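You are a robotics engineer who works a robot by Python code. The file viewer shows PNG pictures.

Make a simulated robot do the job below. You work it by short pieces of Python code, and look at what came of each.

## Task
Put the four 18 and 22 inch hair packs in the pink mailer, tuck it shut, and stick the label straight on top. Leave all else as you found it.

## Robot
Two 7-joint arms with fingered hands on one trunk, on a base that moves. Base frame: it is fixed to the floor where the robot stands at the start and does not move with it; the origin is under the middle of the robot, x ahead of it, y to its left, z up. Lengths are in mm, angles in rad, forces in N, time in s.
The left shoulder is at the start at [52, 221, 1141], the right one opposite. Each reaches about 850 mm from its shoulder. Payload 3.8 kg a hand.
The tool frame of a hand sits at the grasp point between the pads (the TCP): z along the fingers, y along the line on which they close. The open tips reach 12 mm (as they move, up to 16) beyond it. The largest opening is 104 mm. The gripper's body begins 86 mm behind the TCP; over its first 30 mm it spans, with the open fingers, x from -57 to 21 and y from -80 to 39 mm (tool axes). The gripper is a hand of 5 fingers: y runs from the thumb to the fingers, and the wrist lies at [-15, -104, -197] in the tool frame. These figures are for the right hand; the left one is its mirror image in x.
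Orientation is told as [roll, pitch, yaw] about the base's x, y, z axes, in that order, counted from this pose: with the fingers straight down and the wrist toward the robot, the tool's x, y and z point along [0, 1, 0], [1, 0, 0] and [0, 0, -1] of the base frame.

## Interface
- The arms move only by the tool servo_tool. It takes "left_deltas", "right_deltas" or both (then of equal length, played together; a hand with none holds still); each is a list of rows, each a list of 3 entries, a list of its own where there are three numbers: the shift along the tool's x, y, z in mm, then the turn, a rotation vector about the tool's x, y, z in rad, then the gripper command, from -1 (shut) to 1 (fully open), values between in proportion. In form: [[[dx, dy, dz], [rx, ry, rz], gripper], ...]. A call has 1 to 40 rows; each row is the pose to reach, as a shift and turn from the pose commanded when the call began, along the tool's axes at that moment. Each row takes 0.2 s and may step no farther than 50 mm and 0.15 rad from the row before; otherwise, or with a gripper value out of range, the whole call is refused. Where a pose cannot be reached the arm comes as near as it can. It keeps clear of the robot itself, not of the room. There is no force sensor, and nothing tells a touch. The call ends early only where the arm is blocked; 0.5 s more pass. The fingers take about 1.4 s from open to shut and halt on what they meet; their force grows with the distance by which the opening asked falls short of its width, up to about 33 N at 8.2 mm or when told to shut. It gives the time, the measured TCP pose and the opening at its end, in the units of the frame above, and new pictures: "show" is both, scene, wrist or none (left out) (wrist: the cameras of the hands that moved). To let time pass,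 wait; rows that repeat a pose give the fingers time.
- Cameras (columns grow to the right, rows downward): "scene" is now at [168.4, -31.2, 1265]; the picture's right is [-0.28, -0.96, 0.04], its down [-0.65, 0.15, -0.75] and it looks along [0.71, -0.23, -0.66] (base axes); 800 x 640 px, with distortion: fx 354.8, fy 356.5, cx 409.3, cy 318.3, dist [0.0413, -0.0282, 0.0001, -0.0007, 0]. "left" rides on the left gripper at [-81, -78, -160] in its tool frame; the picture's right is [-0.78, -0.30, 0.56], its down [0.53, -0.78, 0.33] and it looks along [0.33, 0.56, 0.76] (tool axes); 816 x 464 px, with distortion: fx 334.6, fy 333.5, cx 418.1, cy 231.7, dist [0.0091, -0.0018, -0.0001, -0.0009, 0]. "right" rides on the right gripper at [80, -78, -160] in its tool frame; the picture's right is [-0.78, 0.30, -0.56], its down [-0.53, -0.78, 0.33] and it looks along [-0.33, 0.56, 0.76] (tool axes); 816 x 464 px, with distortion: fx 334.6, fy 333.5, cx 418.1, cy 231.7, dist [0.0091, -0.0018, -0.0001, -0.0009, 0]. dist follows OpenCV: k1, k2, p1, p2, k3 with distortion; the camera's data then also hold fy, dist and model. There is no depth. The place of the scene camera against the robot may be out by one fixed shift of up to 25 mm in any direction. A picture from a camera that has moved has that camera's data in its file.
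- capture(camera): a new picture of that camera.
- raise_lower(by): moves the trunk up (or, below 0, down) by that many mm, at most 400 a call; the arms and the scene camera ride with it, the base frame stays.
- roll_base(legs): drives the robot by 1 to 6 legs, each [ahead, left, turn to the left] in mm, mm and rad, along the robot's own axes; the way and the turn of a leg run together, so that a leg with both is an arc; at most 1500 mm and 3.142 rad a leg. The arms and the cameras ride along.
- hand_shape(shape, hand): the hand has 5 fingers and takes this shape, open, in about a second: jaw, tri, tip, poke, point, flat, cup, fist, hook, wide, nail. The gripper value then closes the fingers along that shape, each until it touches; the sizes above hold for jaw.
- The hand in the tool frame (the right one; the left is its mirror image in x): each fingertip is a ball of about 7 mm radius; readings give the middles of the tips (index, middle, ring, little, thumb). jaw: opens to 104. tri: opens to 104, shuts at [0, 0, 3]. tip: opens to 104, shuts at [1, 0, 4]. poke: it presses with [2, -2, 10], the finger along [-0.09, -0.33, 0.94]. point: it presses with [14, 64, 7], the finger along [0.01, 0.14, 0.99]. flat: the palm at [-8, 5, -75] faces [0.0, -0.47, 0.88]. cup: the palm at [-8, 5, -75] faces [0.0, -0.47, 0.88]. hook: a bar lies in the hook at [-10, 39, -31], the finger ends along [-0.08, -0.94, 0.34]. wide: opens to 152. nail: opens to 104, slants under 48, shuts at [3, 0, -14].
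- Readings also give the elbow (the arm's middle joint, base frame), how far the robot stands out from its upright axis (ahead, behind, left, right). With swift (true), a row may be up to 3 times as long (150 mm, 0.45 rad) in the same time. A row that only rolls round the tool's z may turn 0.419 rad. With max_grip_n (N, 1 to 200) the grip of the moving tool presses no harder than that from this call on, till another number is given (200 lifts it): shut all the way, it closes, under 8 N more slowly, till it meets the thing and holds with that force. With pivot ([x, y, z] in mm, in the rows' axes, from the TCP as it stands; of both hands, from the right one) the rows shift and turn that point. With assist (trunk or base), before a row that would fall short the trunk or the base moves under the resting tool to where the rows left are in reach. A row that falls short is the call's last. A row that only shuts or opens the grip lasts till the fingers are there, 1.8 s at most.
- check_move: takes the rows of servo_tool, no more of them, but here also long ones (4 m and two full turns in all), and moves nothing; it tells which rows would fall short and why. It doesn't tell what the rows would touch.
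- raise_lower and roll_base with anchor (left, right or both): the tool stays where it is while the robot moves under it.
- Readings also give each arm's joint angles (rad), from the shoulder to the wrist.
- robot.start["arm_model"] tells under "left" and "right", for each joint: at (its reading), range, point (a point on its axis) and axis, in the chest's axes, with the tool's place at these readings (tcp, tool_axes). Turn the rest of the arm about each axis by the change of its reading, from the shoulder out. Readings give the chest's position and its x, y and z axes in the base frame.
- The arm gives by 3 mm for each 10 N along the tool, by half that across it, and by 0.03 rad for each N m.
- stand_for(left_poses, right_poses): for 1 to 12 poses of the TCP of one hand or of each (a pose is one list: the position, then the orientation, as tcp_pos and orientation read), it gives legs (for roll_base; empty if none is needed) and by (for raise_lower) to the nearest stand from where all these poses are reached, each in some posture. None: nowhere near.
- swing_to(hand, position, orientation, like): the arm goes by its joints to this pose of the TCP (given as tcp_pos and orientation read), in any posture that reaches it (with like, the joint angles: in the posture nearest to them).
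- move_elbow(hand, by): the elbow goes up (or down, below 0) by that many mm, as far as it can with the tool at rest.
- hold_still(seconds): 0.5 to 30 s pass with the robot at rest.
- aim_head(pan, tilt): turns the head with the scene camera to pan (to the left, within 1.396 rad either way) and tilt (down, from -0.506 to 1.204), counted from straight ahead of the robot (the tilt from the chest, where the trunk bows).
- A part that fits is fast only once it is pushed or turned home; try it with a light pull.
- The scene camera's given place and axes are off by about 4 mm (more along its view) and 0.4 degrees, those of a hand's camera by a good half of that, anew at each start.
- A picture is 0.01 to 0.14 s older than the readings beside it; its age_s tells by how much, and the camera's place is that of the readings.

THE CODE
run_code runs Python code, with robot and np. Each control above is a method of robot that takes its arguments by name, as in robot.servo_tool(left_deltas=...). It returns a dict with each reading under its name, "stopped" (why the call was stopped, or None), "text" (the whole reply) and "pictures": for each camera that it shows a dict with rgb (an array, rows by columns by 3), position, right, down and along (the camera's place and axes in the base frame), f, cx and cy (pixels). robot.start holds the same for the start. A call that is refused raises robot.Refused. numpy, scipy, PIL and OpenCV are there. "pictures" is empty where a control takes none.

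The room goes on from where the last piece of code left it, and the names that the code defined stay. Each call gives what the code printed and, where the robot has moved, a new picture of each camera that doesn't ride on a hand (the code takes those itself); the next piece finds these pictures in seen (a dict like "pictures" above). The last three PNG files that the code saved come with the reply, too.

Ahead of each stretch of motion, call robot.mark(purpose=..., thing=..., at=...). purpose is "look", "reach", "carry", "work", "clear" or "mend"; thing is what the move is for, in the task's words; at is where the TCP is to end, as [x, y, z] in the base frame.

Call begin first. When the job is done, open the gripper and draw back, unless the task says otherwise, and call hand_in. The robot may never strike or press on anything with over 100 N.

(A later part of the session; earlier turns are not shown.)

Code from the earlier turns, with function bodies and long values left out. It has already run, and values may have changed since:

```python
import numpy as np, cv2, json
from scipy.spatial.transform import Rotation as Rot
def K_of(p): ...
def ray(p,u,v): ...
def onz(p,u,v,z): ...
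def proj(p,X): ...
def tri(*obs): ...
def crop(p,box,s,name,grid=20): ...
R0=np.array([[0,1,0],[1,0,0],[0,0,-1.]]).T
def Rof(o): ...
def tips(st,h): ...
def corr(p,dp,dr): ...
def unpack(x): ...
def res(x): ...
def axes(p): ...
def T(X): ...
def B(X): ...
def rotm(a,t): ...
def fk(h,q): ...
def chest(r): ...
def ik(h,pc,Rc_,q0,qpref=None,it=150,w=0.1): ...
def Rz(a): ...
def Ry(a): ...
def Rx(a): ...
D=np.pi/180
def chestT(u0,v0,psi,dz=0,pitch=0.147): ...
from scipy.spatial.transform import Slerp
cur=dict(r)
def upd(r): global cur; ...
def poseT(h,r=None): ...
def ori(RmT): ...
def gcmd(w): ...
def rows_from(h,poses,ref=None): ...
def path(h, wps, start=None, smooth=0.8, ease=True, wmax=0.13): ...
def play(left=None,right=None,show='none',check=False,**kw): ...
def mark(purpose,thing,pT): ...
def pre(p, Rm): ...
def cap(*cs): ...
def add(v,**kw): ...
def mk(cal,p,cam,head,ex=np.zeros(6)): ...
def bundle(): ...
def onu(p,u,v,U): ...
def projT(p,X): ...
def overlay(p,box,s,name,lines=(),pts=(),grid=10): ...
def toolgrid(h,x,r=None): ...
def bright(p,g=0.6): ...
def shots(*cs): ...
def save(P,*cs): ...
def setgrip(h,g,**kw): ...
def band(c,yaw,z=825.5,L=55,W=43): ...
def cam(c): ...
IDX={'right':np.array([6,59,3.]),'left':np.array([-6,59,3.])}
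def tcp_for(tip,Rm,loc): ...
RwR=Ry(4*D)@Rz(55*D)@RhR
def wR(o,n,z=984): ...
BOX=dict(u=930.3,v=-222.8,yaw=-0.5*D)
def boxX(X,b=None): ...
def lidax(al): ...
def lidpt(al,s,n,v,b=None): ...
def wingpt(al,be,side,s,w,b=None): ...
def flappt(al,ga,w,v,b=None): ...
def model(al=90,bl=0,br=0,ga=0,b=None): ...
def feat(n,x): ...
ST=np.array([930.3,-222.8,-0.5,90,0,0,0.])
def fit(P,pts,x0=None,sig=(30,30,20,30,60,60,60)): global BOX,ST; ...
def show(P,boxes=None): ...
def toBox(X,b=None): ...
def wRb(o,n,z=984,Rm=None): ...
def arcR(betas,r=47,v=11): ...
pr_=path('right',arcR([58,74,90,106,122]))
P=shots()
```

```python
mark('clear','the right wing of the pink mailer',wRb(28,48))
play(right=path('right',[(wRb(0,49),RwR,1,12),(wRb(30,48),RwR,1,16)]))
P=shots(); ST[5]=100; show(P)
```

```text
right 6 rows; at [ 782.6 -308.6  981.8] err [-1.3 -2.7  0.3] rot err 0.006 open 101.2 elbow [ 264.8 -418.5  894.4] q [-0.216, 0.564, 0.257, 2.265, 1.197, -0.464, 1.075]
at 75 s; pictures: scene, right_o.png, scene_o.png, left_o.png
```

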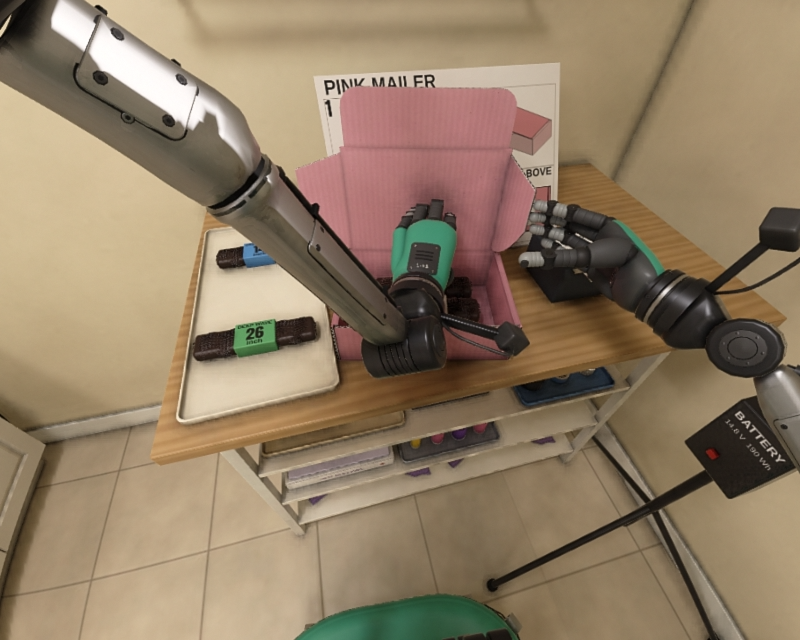

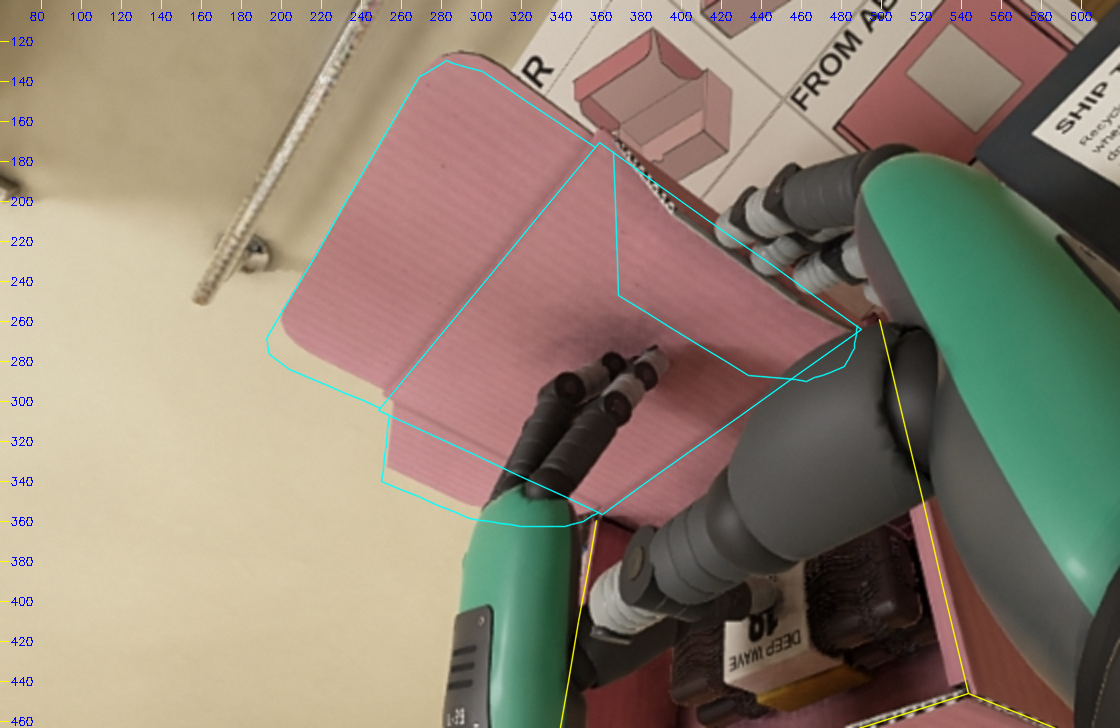

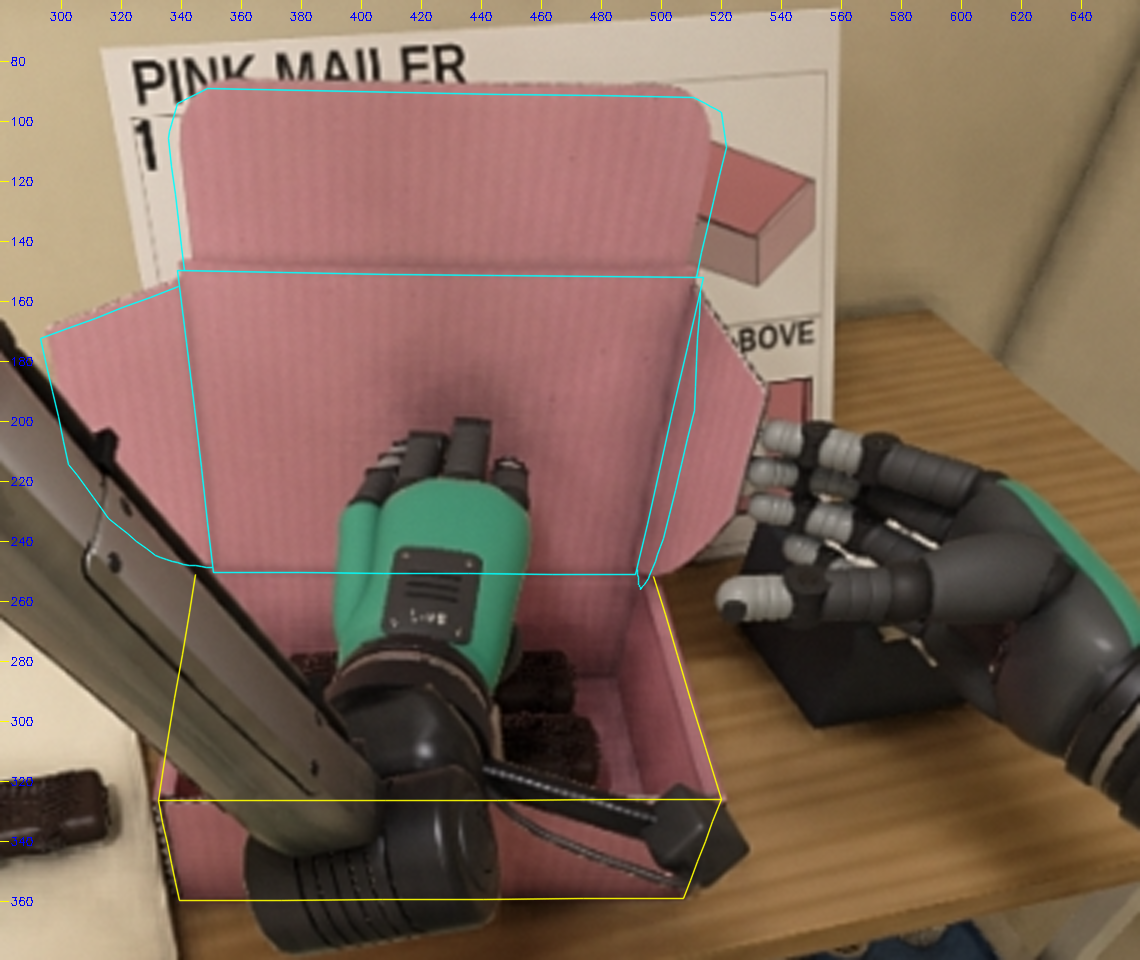

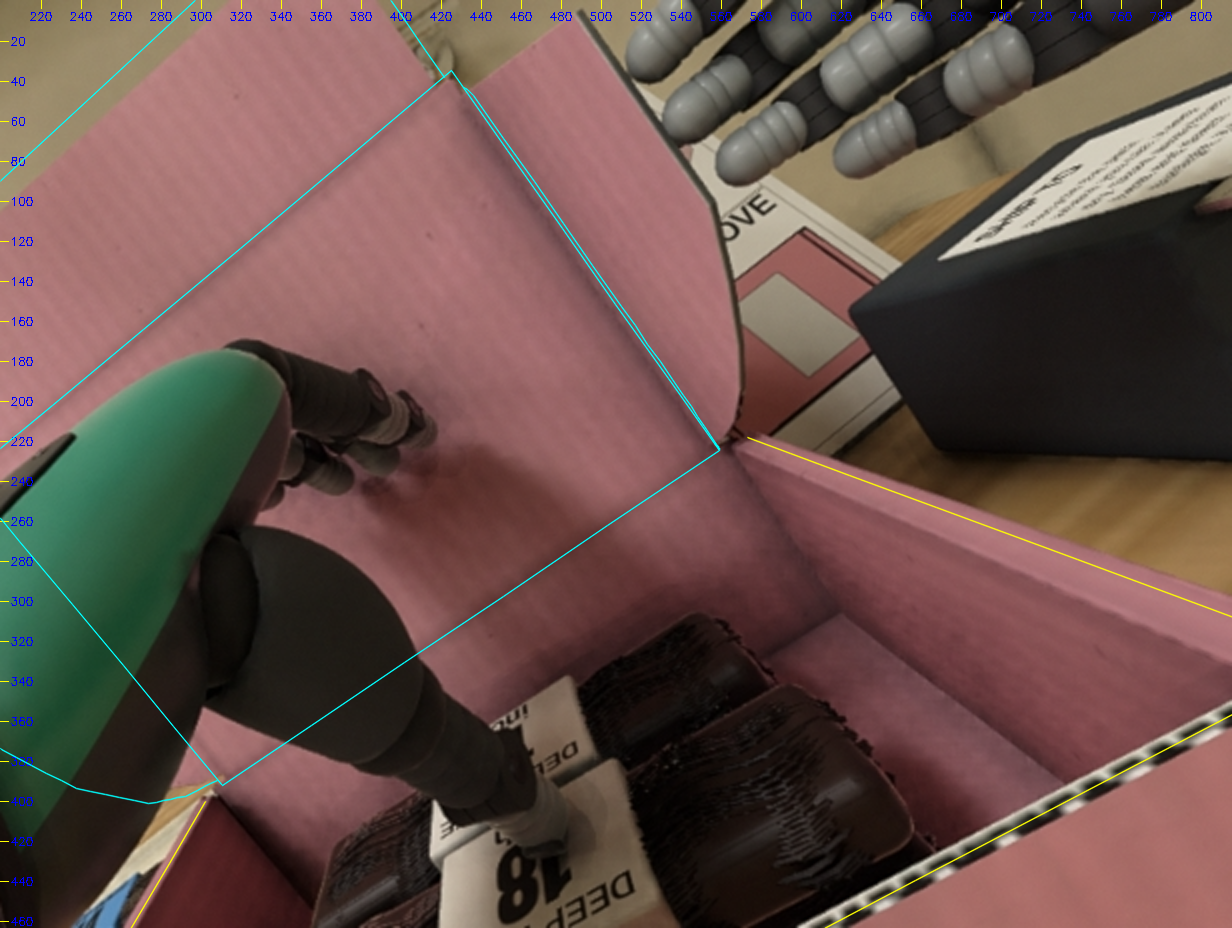

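```python
ST[5]=68
fit(P,[('scene','FLb',338.5,358.5),('scene','FLt',332,324.5),('scene','lidL',339,147.5),('scene','lidR',512,148),('scene','wL',294.5,170),('scene','wR',535,190),
 ('right','lidR',358,163),('right','wR',396,206),('right','lidL',251,297),('right','wL',253,332.5),('left','hR',559,222.5),('left','hL',309,394),('left','lidR',424,39),('left','wR2',555.5,100),('left','wR',489,5)])
def wingdist(side,X):
    al=ST[3]; be=ST[4] if side==1 else ST[5]
    o=wingpt(al,be,side,0,0); es=wingpt(al,be,side,1,0)-o; ew=wingpt(al,be,side,0,1)-o; en=np.cross(es,ew)
    return (np.array(X)-o)@np.stack([es,ew,en],1)
print(wingdist(-1,T(tips(cur,'right'))))
print(cur['right_fingertips'])
crop(P['left'],(440,0,660,140),6,'a.png',20)
```

```text
u,v,yaw,lid,wingL,wingR,flap [ 914.7 -208.7  -13.3   95.3   -0.2   68.7    2.1]
res [[0.1, 0.7], [0.7, 1.1], [0.0, -0.7], [-0.3, 0.9], [-0.3, -1.0], [1.0, -0.5], [3.1, 2.6], [-0.5, -0.1], [1.4, 1.2], [0.7, 0.7], [-1.0, 2.4], [1.5, -2.3], [1.7, 2.4], [4.8, 6.1], [-1.0, -0.6]]
[[103.4  68.2  10.5]
 [ 86.3  66.1   9.6]
 [ 70.   67.5  12.7]
 [ 54.4  83.   25.6]
 [ 93.4 154.6 -70.8]]
[[5.9, 58.9, 1.4], [-11.2, 59.3, 3.7], [-27.6, 59.9, 0.6], [-43.3, 56.8, -19.2], [-0.3, -59.9, 2.3]]
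at 75 s; pictures: a.png
```

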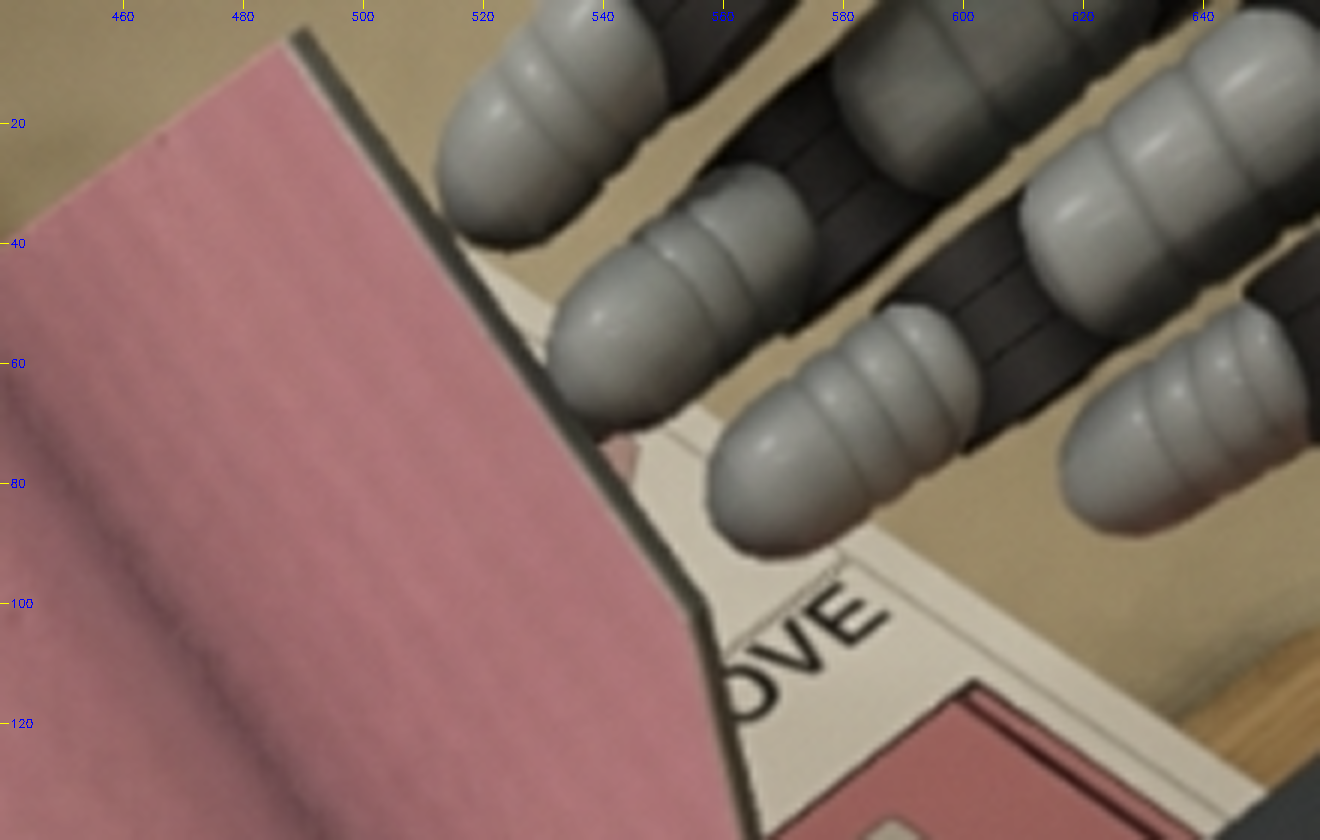

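```python
mark('clear','the right wing of the pink mailer',wRb(66,42,995))
play(right=path('right',[(wRb(66,42,995),RwR,1,16)]))
P=shots(); show(P)
```

```text
right 4 rows; at [ 783.7 -339.5  991.4] err [ 1.5  2.7 -1.1] rot err 0.008 open 101.2 elbow [ 265.9 -436.8  905.6] q [-0.227, 0.621, 0.34, 2.227, 1.349, -0.475, 1.009]
at 76 s; pictures: scene, right_o.png, scene_o.png, left_o.png
```

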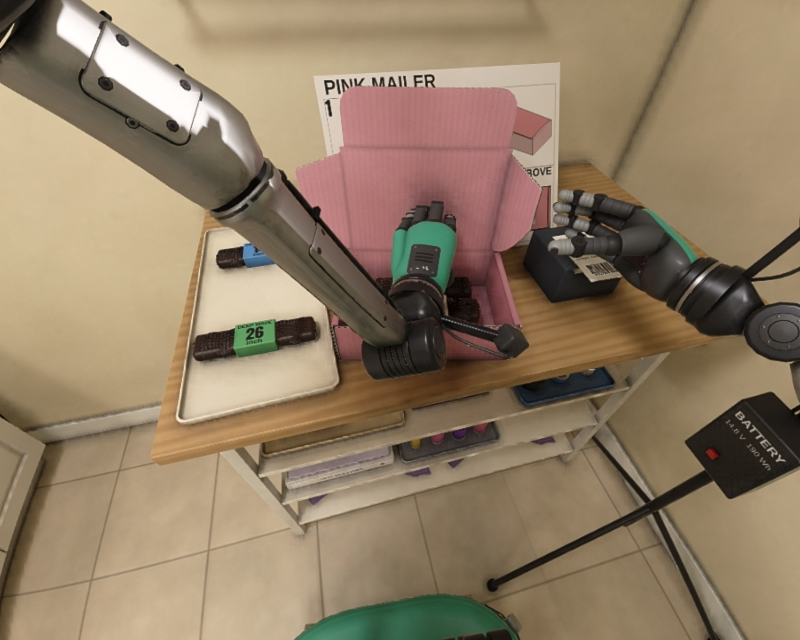

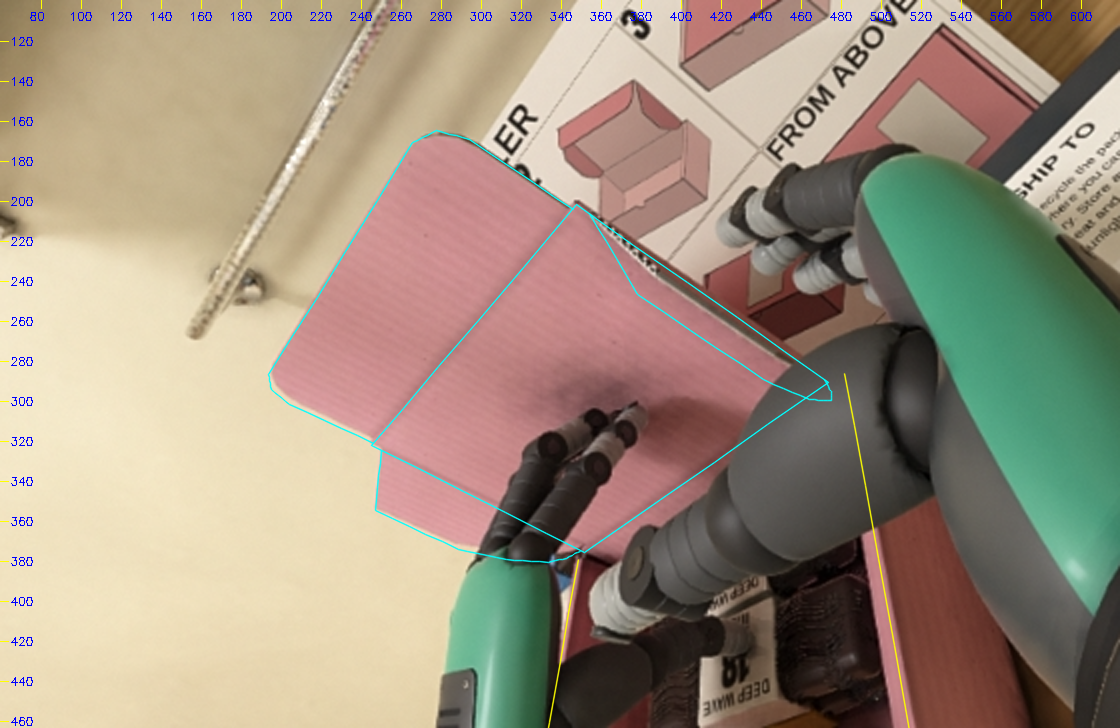

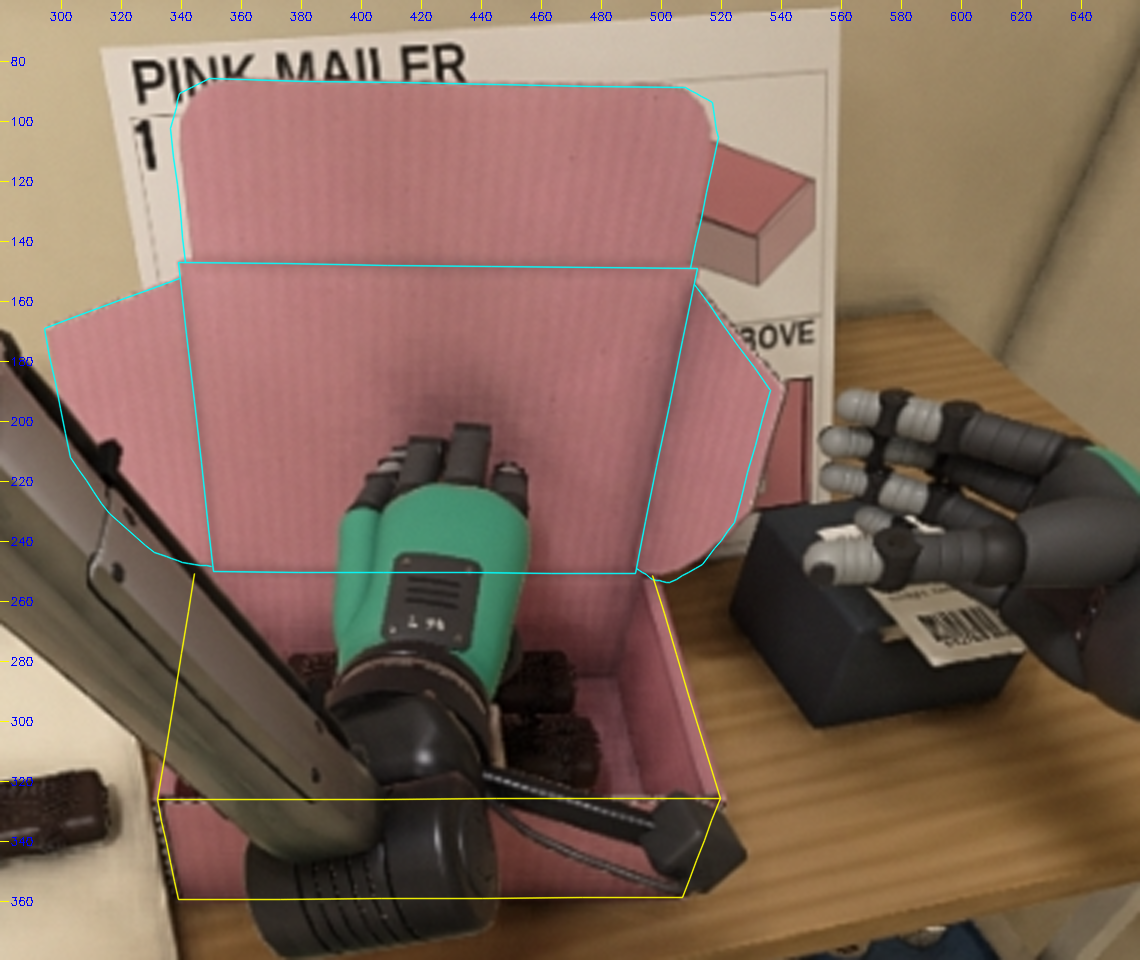

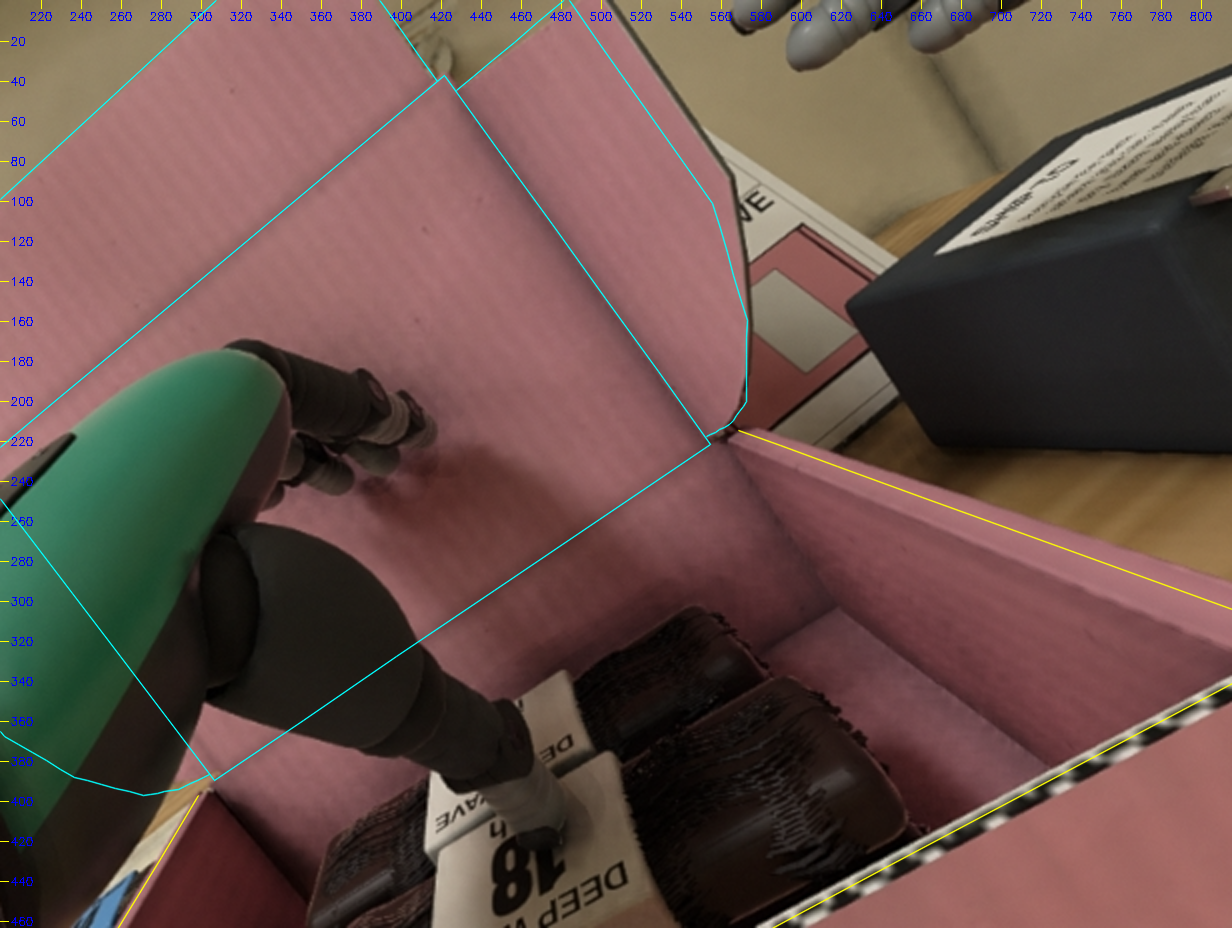

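```python
ST[5]=62
print(poseT('left')[0],cur['left_opening'],cur['left_fingertips'],toBox(T(tips(cur,'left'))))
Rbox=Rz(BOX['yaw'])
RfR=Rbox@Rz(25*D)@Ry(-45*D)@R0
W=62; gF=gcmd(W)
locR=np.array([[6,W/2+7,4],[-11,W/2+7,4],[-28,W/2+8,0],[-43,W/2+7,-13],[0,-W/2-8,3]])
def fl(n,z,v=-72): return tcp_for(boxX([-n,v,z]),RfR,locR[0])
for n,z in [(-26,1088),(46,1007)]:
    p=fl(n,z); print(toBox(p+locR@RfR.T)); print('cam',toBox(p+RfR@[80,-78,-160]),'wrist',toBox(p+RfR@[-15,-104,-197]),'thumb base',toBox(p+RfR@[0,-80,-116]))
pL_,RL_=poseT('left'); print('left cam',toBox(pL_+RL_@[-81,-78,-160]),'left wrist',toBox(pL_+RL_@[15,-104,-197]))
```

```text
[ 859.6 -219.2  899.2] 97.5 [[-6.6, 58.6, 2.9], [11.4, 58.3, 3.7], [28.0, 59.2, 0.1], [43.1, 56.8, -18.9], [-1.1, -56.7, 0.9]] [[-10.9 -37.2 939.8]
 [ -7.3 -19.6 939.1]
 [ -6.2  -2.9 942.3]
 [-18.7  14.7 953.7]
 [-89.  -16.8 857.3]]
[[  26.   -72.  1088. ]
 [  33.2  -87.4 1088. ]
 [  38.4 -103.7 1091.5]
 [  35.8 -121.5 1100. ]
 [ -21.5 -100.7 1034.3]]
cam [-184.7  -88.6 1121.9] wrist [-184.9 -193.5 1129.7] thumb base [-124.  -148.6 1089.4]
[[ -46.   -72.  1007. ]
 [ -38.8  -87.4 1007. ]
 [ -33.6 -103.7 1010.5]
 [ -36.2 -121.5 1019. ]
 [ -93.5 -100.7  953.3]]
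cam [-256.7  -88.6 1040.9] wrist [-256.9 -193.5 1048.7] thumb base [-196.  -148.6 1008.4]
left cam [-233.1  -71.9  951.8] left wrist [-259.7   30.6  958.7]
at 76 s; pictures: none, as the robot has not moved
```

```python
def fl(n,z,v=-62): return tcp_for(boxX([-n,v,z]),RfR,locR[0])
p0,Rm=poseT('right')
Rmid=Slerp([0,1],Rot.from_matrix([Rm,RfR]))(0.6).as_matrix()
pr_=path('right',[(fl(60,1105,-135),Rmid,gF,35),(fl(20,1118,-72),RfR,gF,30),(fl(-33,1116),RfR,gF,25),(fl(-33,1081),RfR,gF,14)])
def arcF(gs,r=52,v=12): return [(fl(-2.7+r*np.sin(g*D)-8.5*np.cos(g*D),1029+r*np.cos(g*D)+8.5*np.sin(g*D)),RfR,gF,v) for g in gs]
print(len(pr_),play(right=pr_+path('right',arcF([0,20,40,60,80,100,127]),start=pr_[-1]),check=True))
for p,Rm_,g in pr_: print(toBox(p+(locR+[[0,1,0]]*4*np.array(1)*(52*(g+1)-W)/2 if False else locR)@Rm_.T)[[0,3,4]].round().tolist())
```

```text
19 every row is in reach
right fingertips at the last pose, as now bent (base frame): [[743.0, -523.0, 1022.0], [742.0, -540.0, 1020.0], [738.0, -556.0, 1024.0], [721.0, -570.0, 1035.0], [658.0, -518.0, 938.0]]
[[-60.0, -167.0, 1000.0], [-69.0, -186.0, 952.0], [-132.0, -140.0, 996.0]]
[[-59.0, -166.0, 1013.0], [-65.0, -189.0, 967.0], [-130.0, -140.0, 1003.0]]
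[[-57.0, -164.0, 1028.0], [-61.0, -192.0, 984.0], [-129.0, -140.0, 1011.0]]
[[-56.0, -162.0, 1042.0], [-57.0, -195.0, 1002.0], [-126.0, -140.0, 1019.0]]
[[-55.0, -160.0, 1057.0], [-54.0, -197.0, 1021.0], [-124.0, -141.0, 1027.0]]
[[-54.0, -157.0, 1071.0], [-51.0, -198.0, 1040.0], [-122.0, -143.0, 1036.0]]
[[-54.0, -154.0, 1085.0], [-49.0, -198.0, 1059.0], [-119.0, -144.0, 1045.0]]
[[-53.0, -150.0, 1098.0], [-46.0, -197.0, 1077.0], [-116.0, -145.0, 1053.0]]
[[-49.0, -139.0, 1106.0], [-41.0, -188.0, 1090.0], [-109.0, -141.0, 1058.0]]
[[-42.0, -124.0, 1109.0], [-33.0, -175.0, 1100.0], [-100.0, -132.0, 1058.0]]
[[-35.0, -109.0, 1112.0], [-26.0, -160.0, 1110.0], [-90.0, -122.0, 1060.0]]
[[-29.0, -93.0, 1115.0], [-19.0, -144.0, 1118.0], [-81.0, -113.0, 1061.0]]
[[-21.0, -79.0, 1117.0], [-11.0, -129.0, 1126.0], [-70.0, -104.0, 1063.0]]
[[-5.0, -69.0, 1117.0], [5.0, -119.0, 1129.0], [-52.0, -98.0, 1064.0]]
[[18.0, -65.0, 1116.0], [28.0, -114.0, 1128.0], [-29.0, -94.0, 1062.0]]
[[31.0, -62.0, 1110.0], [41.0, -112.0, 1122.0], [-16.0, -91.0, 1056.0]]
[[33.0, -62.0, 1097.0], [43.0, -111.0, 1109.0], [-14.0, -91.0, 1043.0]]
[[33.0, -62.0, 1085.0], [43.0, -111.0, 1097.0], [-14.0, -91.0, 1032.0]]
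[[33.0, -62.0, 1081.0], [43.0, -111.0, 1093.0], [-14.0, -91.0, 1027.0]]
at 79 s; pictures: scene
```

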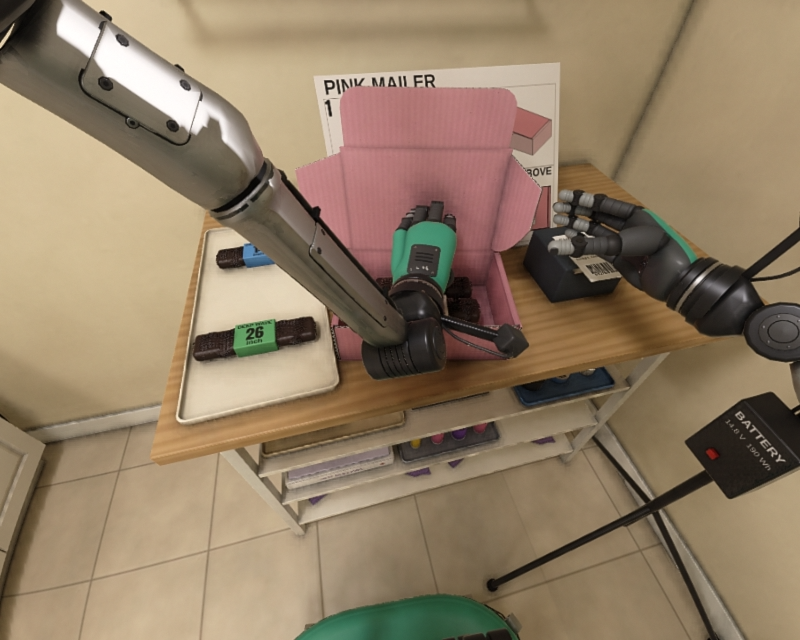

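```python
mark('reach','the front flap of the pink mailer',pr_[-1][0])
play(right=pr_)
P=shots(); print(toBox(T(tips(cur,'right'))))
show(P,{'right':((60,0,700,464),2),'scene':((280,40,660,380),3)}); save(P,'left')
```

```text
right 19 rows; at [ 904.3 -289.6 1057.8] err [-0.4 -1.   0.8] rot err 0.005 open 62.0 elbow [ 438.8 -506.4  993.1] q [0.731, 0.96, -0.431, 2.1, 0.52, -0.714, 0.634]
[[  33.   -63.5 1082.3]
 [  39.6  -78.6 1081.8]
 [  45.2  -94.4 1086.1]
 [  44.8 -110.2 1095.3]
 [ -14.2  -91.1 1028. ]]
at 83 s; pictures: scene, right_o.png, scene_o.png, left.png
```

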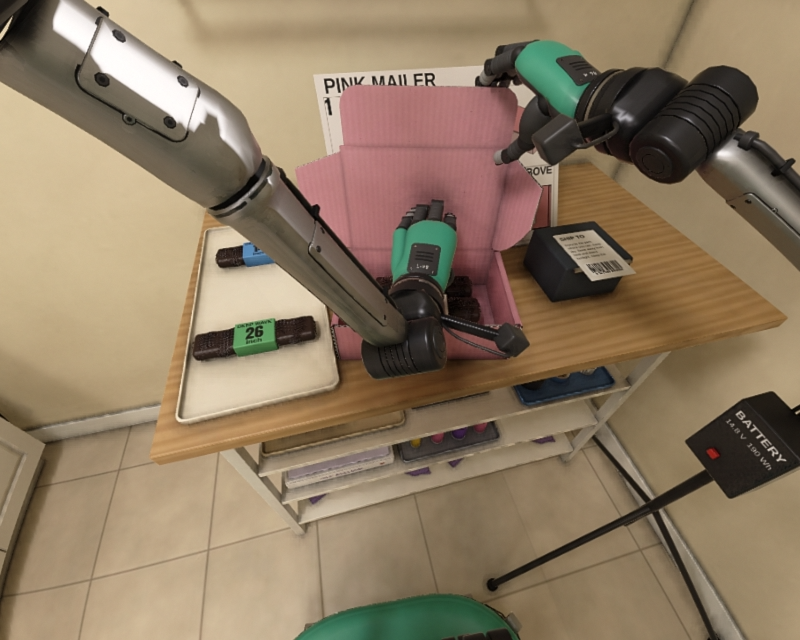

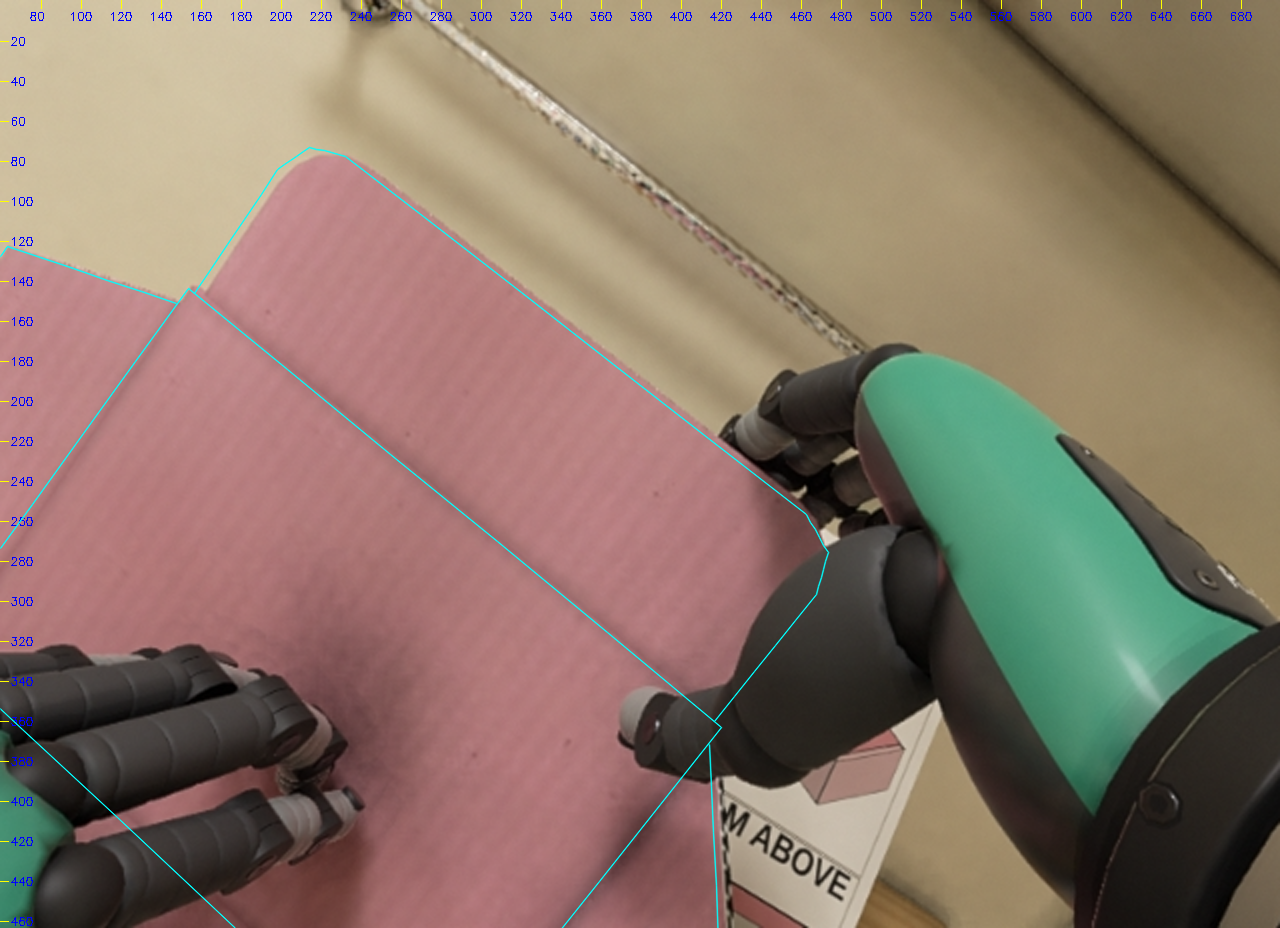

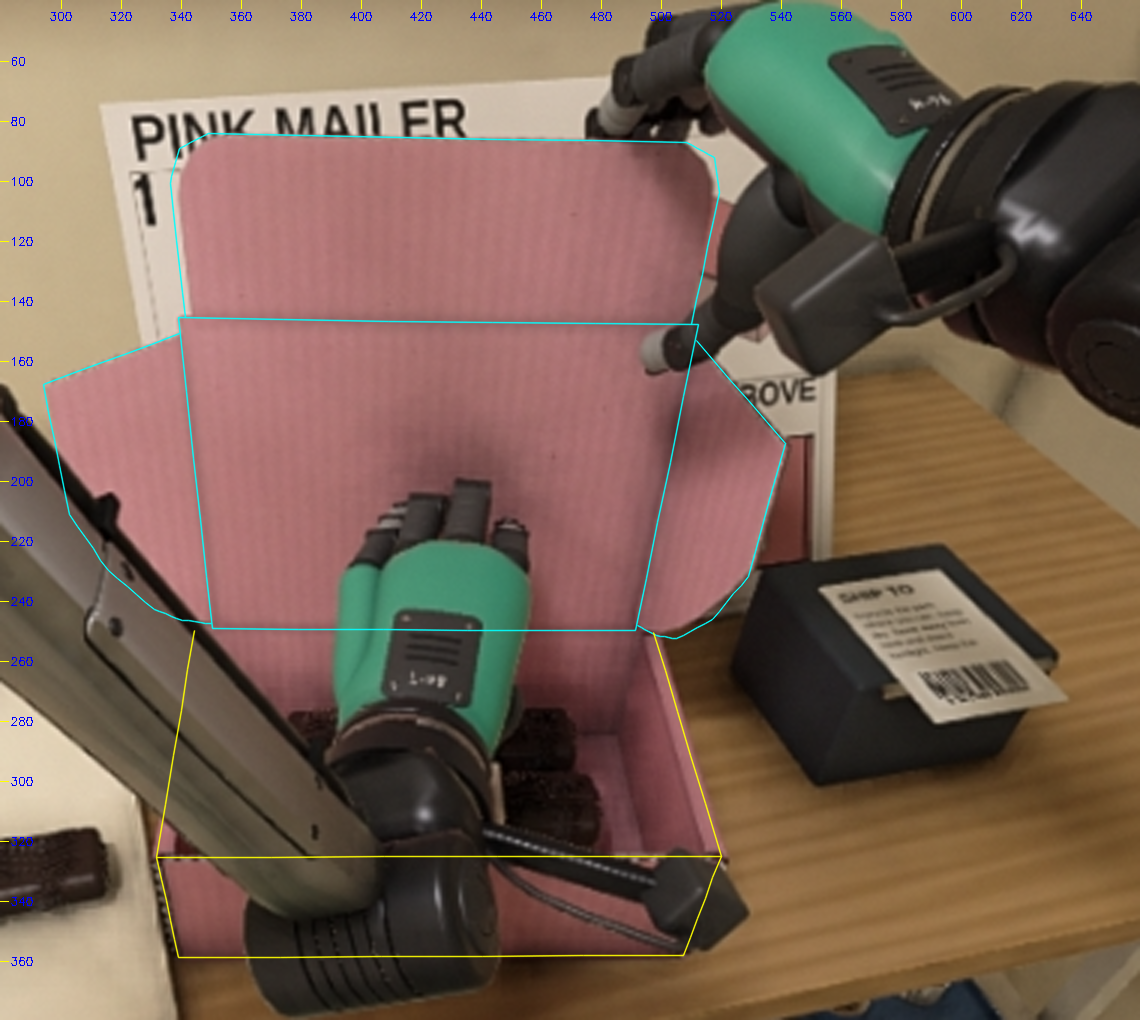

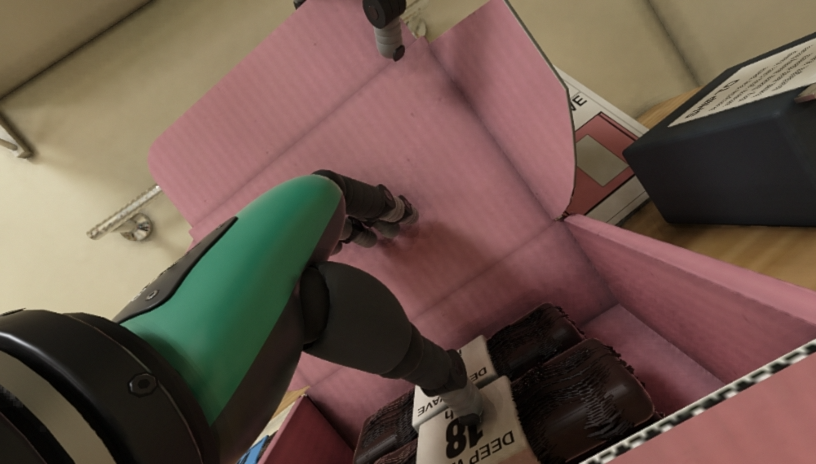

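```python
def arcF(gs,r=52,v=12): return [(fl(-7+r*np.sin(g*D)-8.5*np.cos(g*D),1029+r*np.cos(g*D)+8.5*np.sin(g*D)),RfR,gF,v) for g in gs]
mark('work','the front flap of the pink mailer',arcF([125])[0][0])
play(right=path('right',arcF([0,20,40,60])))
P=shots(); ST[3]=92.5; ST[6]=62
show(P,{'right':((60,0,700,464),2),'scene':((280,40,660,380),3),'left':((60,0,816,464),1)})
print(cur['right_fingertips'],cur['left_fingertips'])
```

```text
right 8 rows; at [ 838.6 -272.7 1043.1] err [-1.1  0.5  4.8] rot err 0.009 open 63.5 elbow [ 390.7 -522.  1000.7] q [0.456, 1.073, -0.278, 2.351, 0.365, -0.738, 0.826]
[[5.7, 39.7, 4.4], [-10.9, 37.7, 3.8], [-27.5, 39.6, -0.5], [-41.7, 41.2, -12.0], [0.4, -38.6, 3.5]] [[-6.6, 58.6, 2.9], [11.4, 58.3, 3.7], [26.8, 57.1, 1.2], [43.1, 56.8, -18.9], [-2.4, -58.7, 1.0]]
at 86 s; pictures: scene, right_o.png, scene_o.png, left_o.png
```

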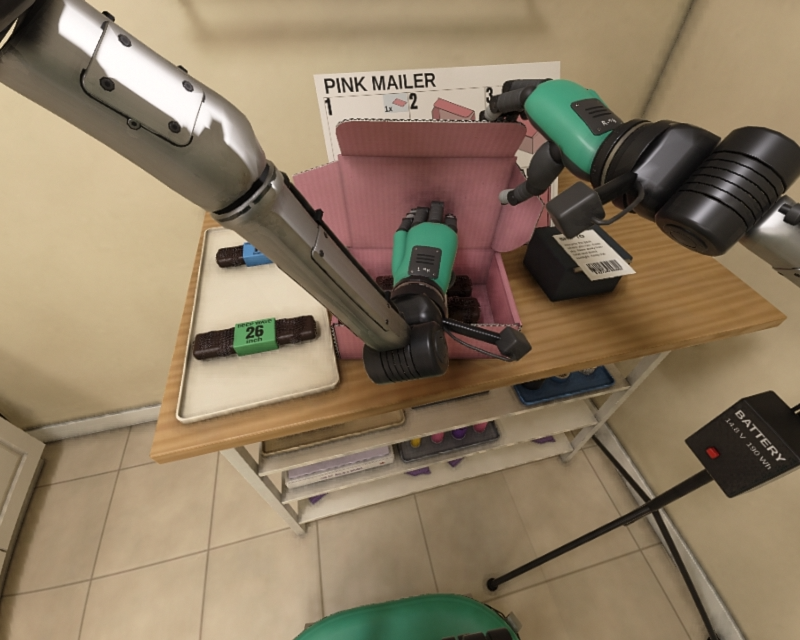

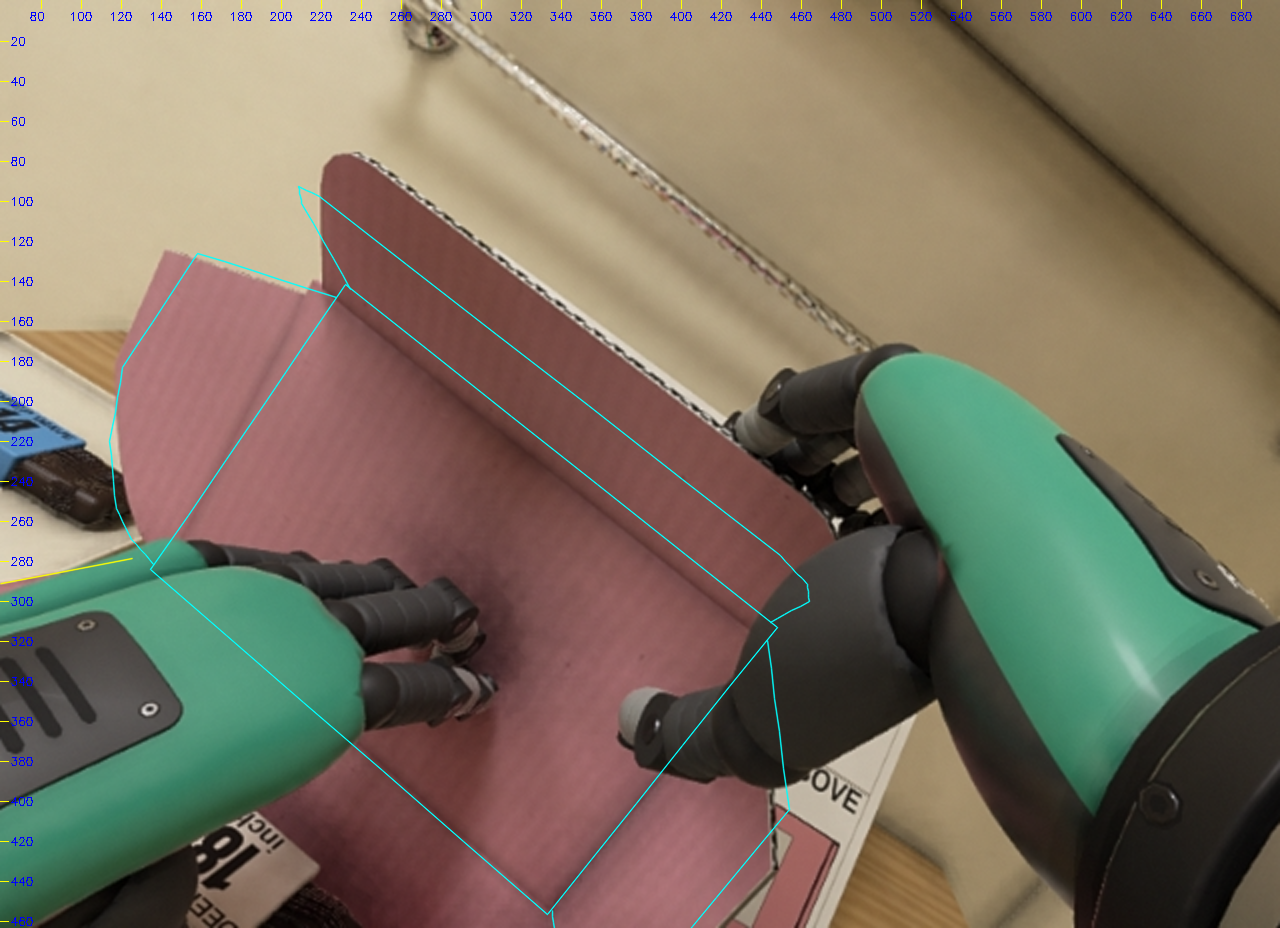

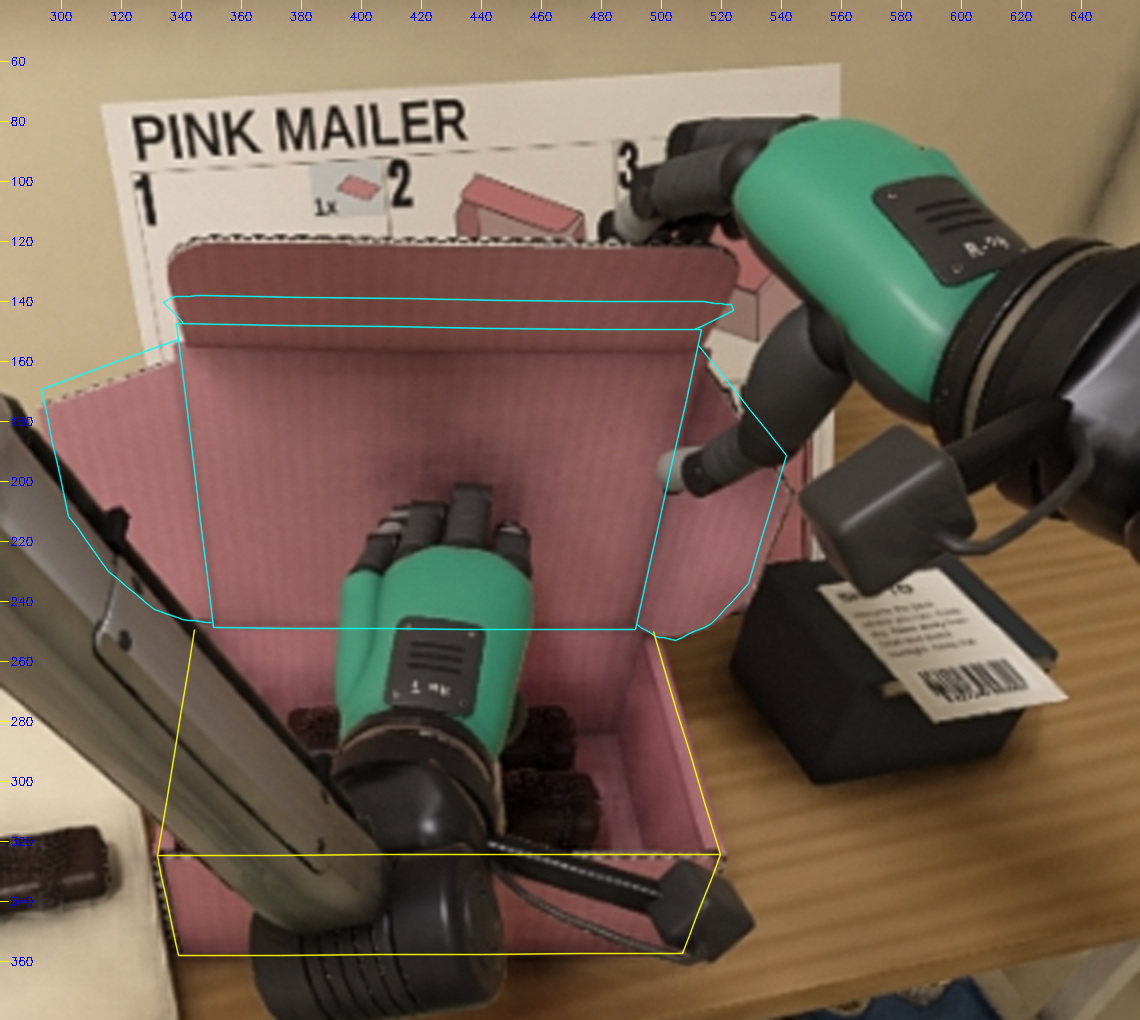

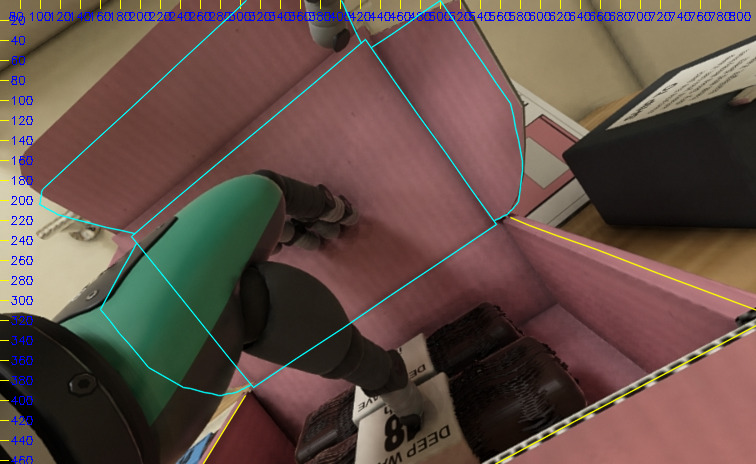

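```python
ST[3]=86; ST[6]=38
fit(P,[('scene','FLb',339,358),('scene','FLt',332.5,324.5),('scene','FRt',521,325.5),('scene','lidL',338.5,154),('scene','lidR',516,155),('scene','wL',292,175),('scene','wR',545,203),('scene','fL',338,123),('scene','fR',523,123.5),
 ('right','lidL',216,139.5),('right','wL',141.5,124),('right','fL',225,78)],sig=(2,2,1,30,60,60,60))
print(toBox(T(tips(cur,'right')))); print(toBox([flappt(ST[3],ST[6],w,-62) for w in (0,67)])); print(toBox(T(tips(cur,'left'))))
```

```text
u,v,yaw,lid,wingL,wingR,flap [ 913.4 -210.5  -13.6   86.3    2.    62.    32.9]
res [[0.4, 0.1], [1.1, -0.1], [-1.0, -0.8], [-0.0, -0.9], [1.9, 0.6], [0.4, 0.1], [-0.3, -1.1], [-2.1, -2.3], [6.5, 0.4], [2.4, -0.6], [0.1, -1.5], [-0.6, -7.8]]
[[ -32.5  -59.7 1068.3]
 [ -27.1  -75.5 1067.3]
 [ -21.6  -91.3 1071.6]
 [ -21.9 -107.2 1080.8]
 [ -80.5  -88.  1013.1]]
[[  -9.8  -62.  1028.7]
 [ -49.7  -62.  1082.5]]
[[-16.  -36.4 941.7]
 [-12.6 -18.8 941. ]
 [-12.6  -3.1 941.9]
 [-24.6  15.4 955.3]
 [-95.  -18.2 856.8]]
at 86 s; pictures: none, as the robot has not moved
```

```python
wp=[(fl(n,z,-60),RfR,gF,12) for n,z in [(43.4,1063),(51,1049.5),(52.5,1033),(49.7,1019),(43,1007)]]
pr_=path('right',wp); print(play(right=pr_,check=True))
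play(right=pr_)
P=shots(); ST[3]=90; ST[6]=126
show(P,{'right':((60,0,700,464),2),'scene':((280,40,660,380),3),'left':((60,0,816,464),1)})
print(cur['right_fingertips'],cur['left_fingertips'])
```

```text
every row is in reach
right fingertips at the last pose, as now bent (base frame): [[730.0, -521.0, 1002.0], [728.0, -538.0, 1002.0], [724.0, -554.0, 1006.0], [716.0, -568.0, 1016.0], [674.0, -520.0, 949.0]]
right 8 rows; at [ 828.5 -268.5  981.6] err [-1.1  2.2 -1.4] rot err 0.003 open 61.6 elbow [ 360.2 -512.1  972.4] q [0.229, 1.018, -0.244, 2.349, 0.168, -0.635, 0.857]
[[5.4, 36.1, 3.9], [-10.9, 37.7, 3.8], [-27.5, 38.5, -0.1], [-41.7, 41.2, -12.0], [0.4, -38.6, 3.5]] [[-6.6, 58.6, 2.9], [11.4, 58.3, 3.7], [28.2, 60.8, 0.6], [43.1, 56.8, -18.9], [-2.1, -59.4, -0.4]]
at 90 s; pictures: scene, right_o.png, scene_o.png, left_o.png
```

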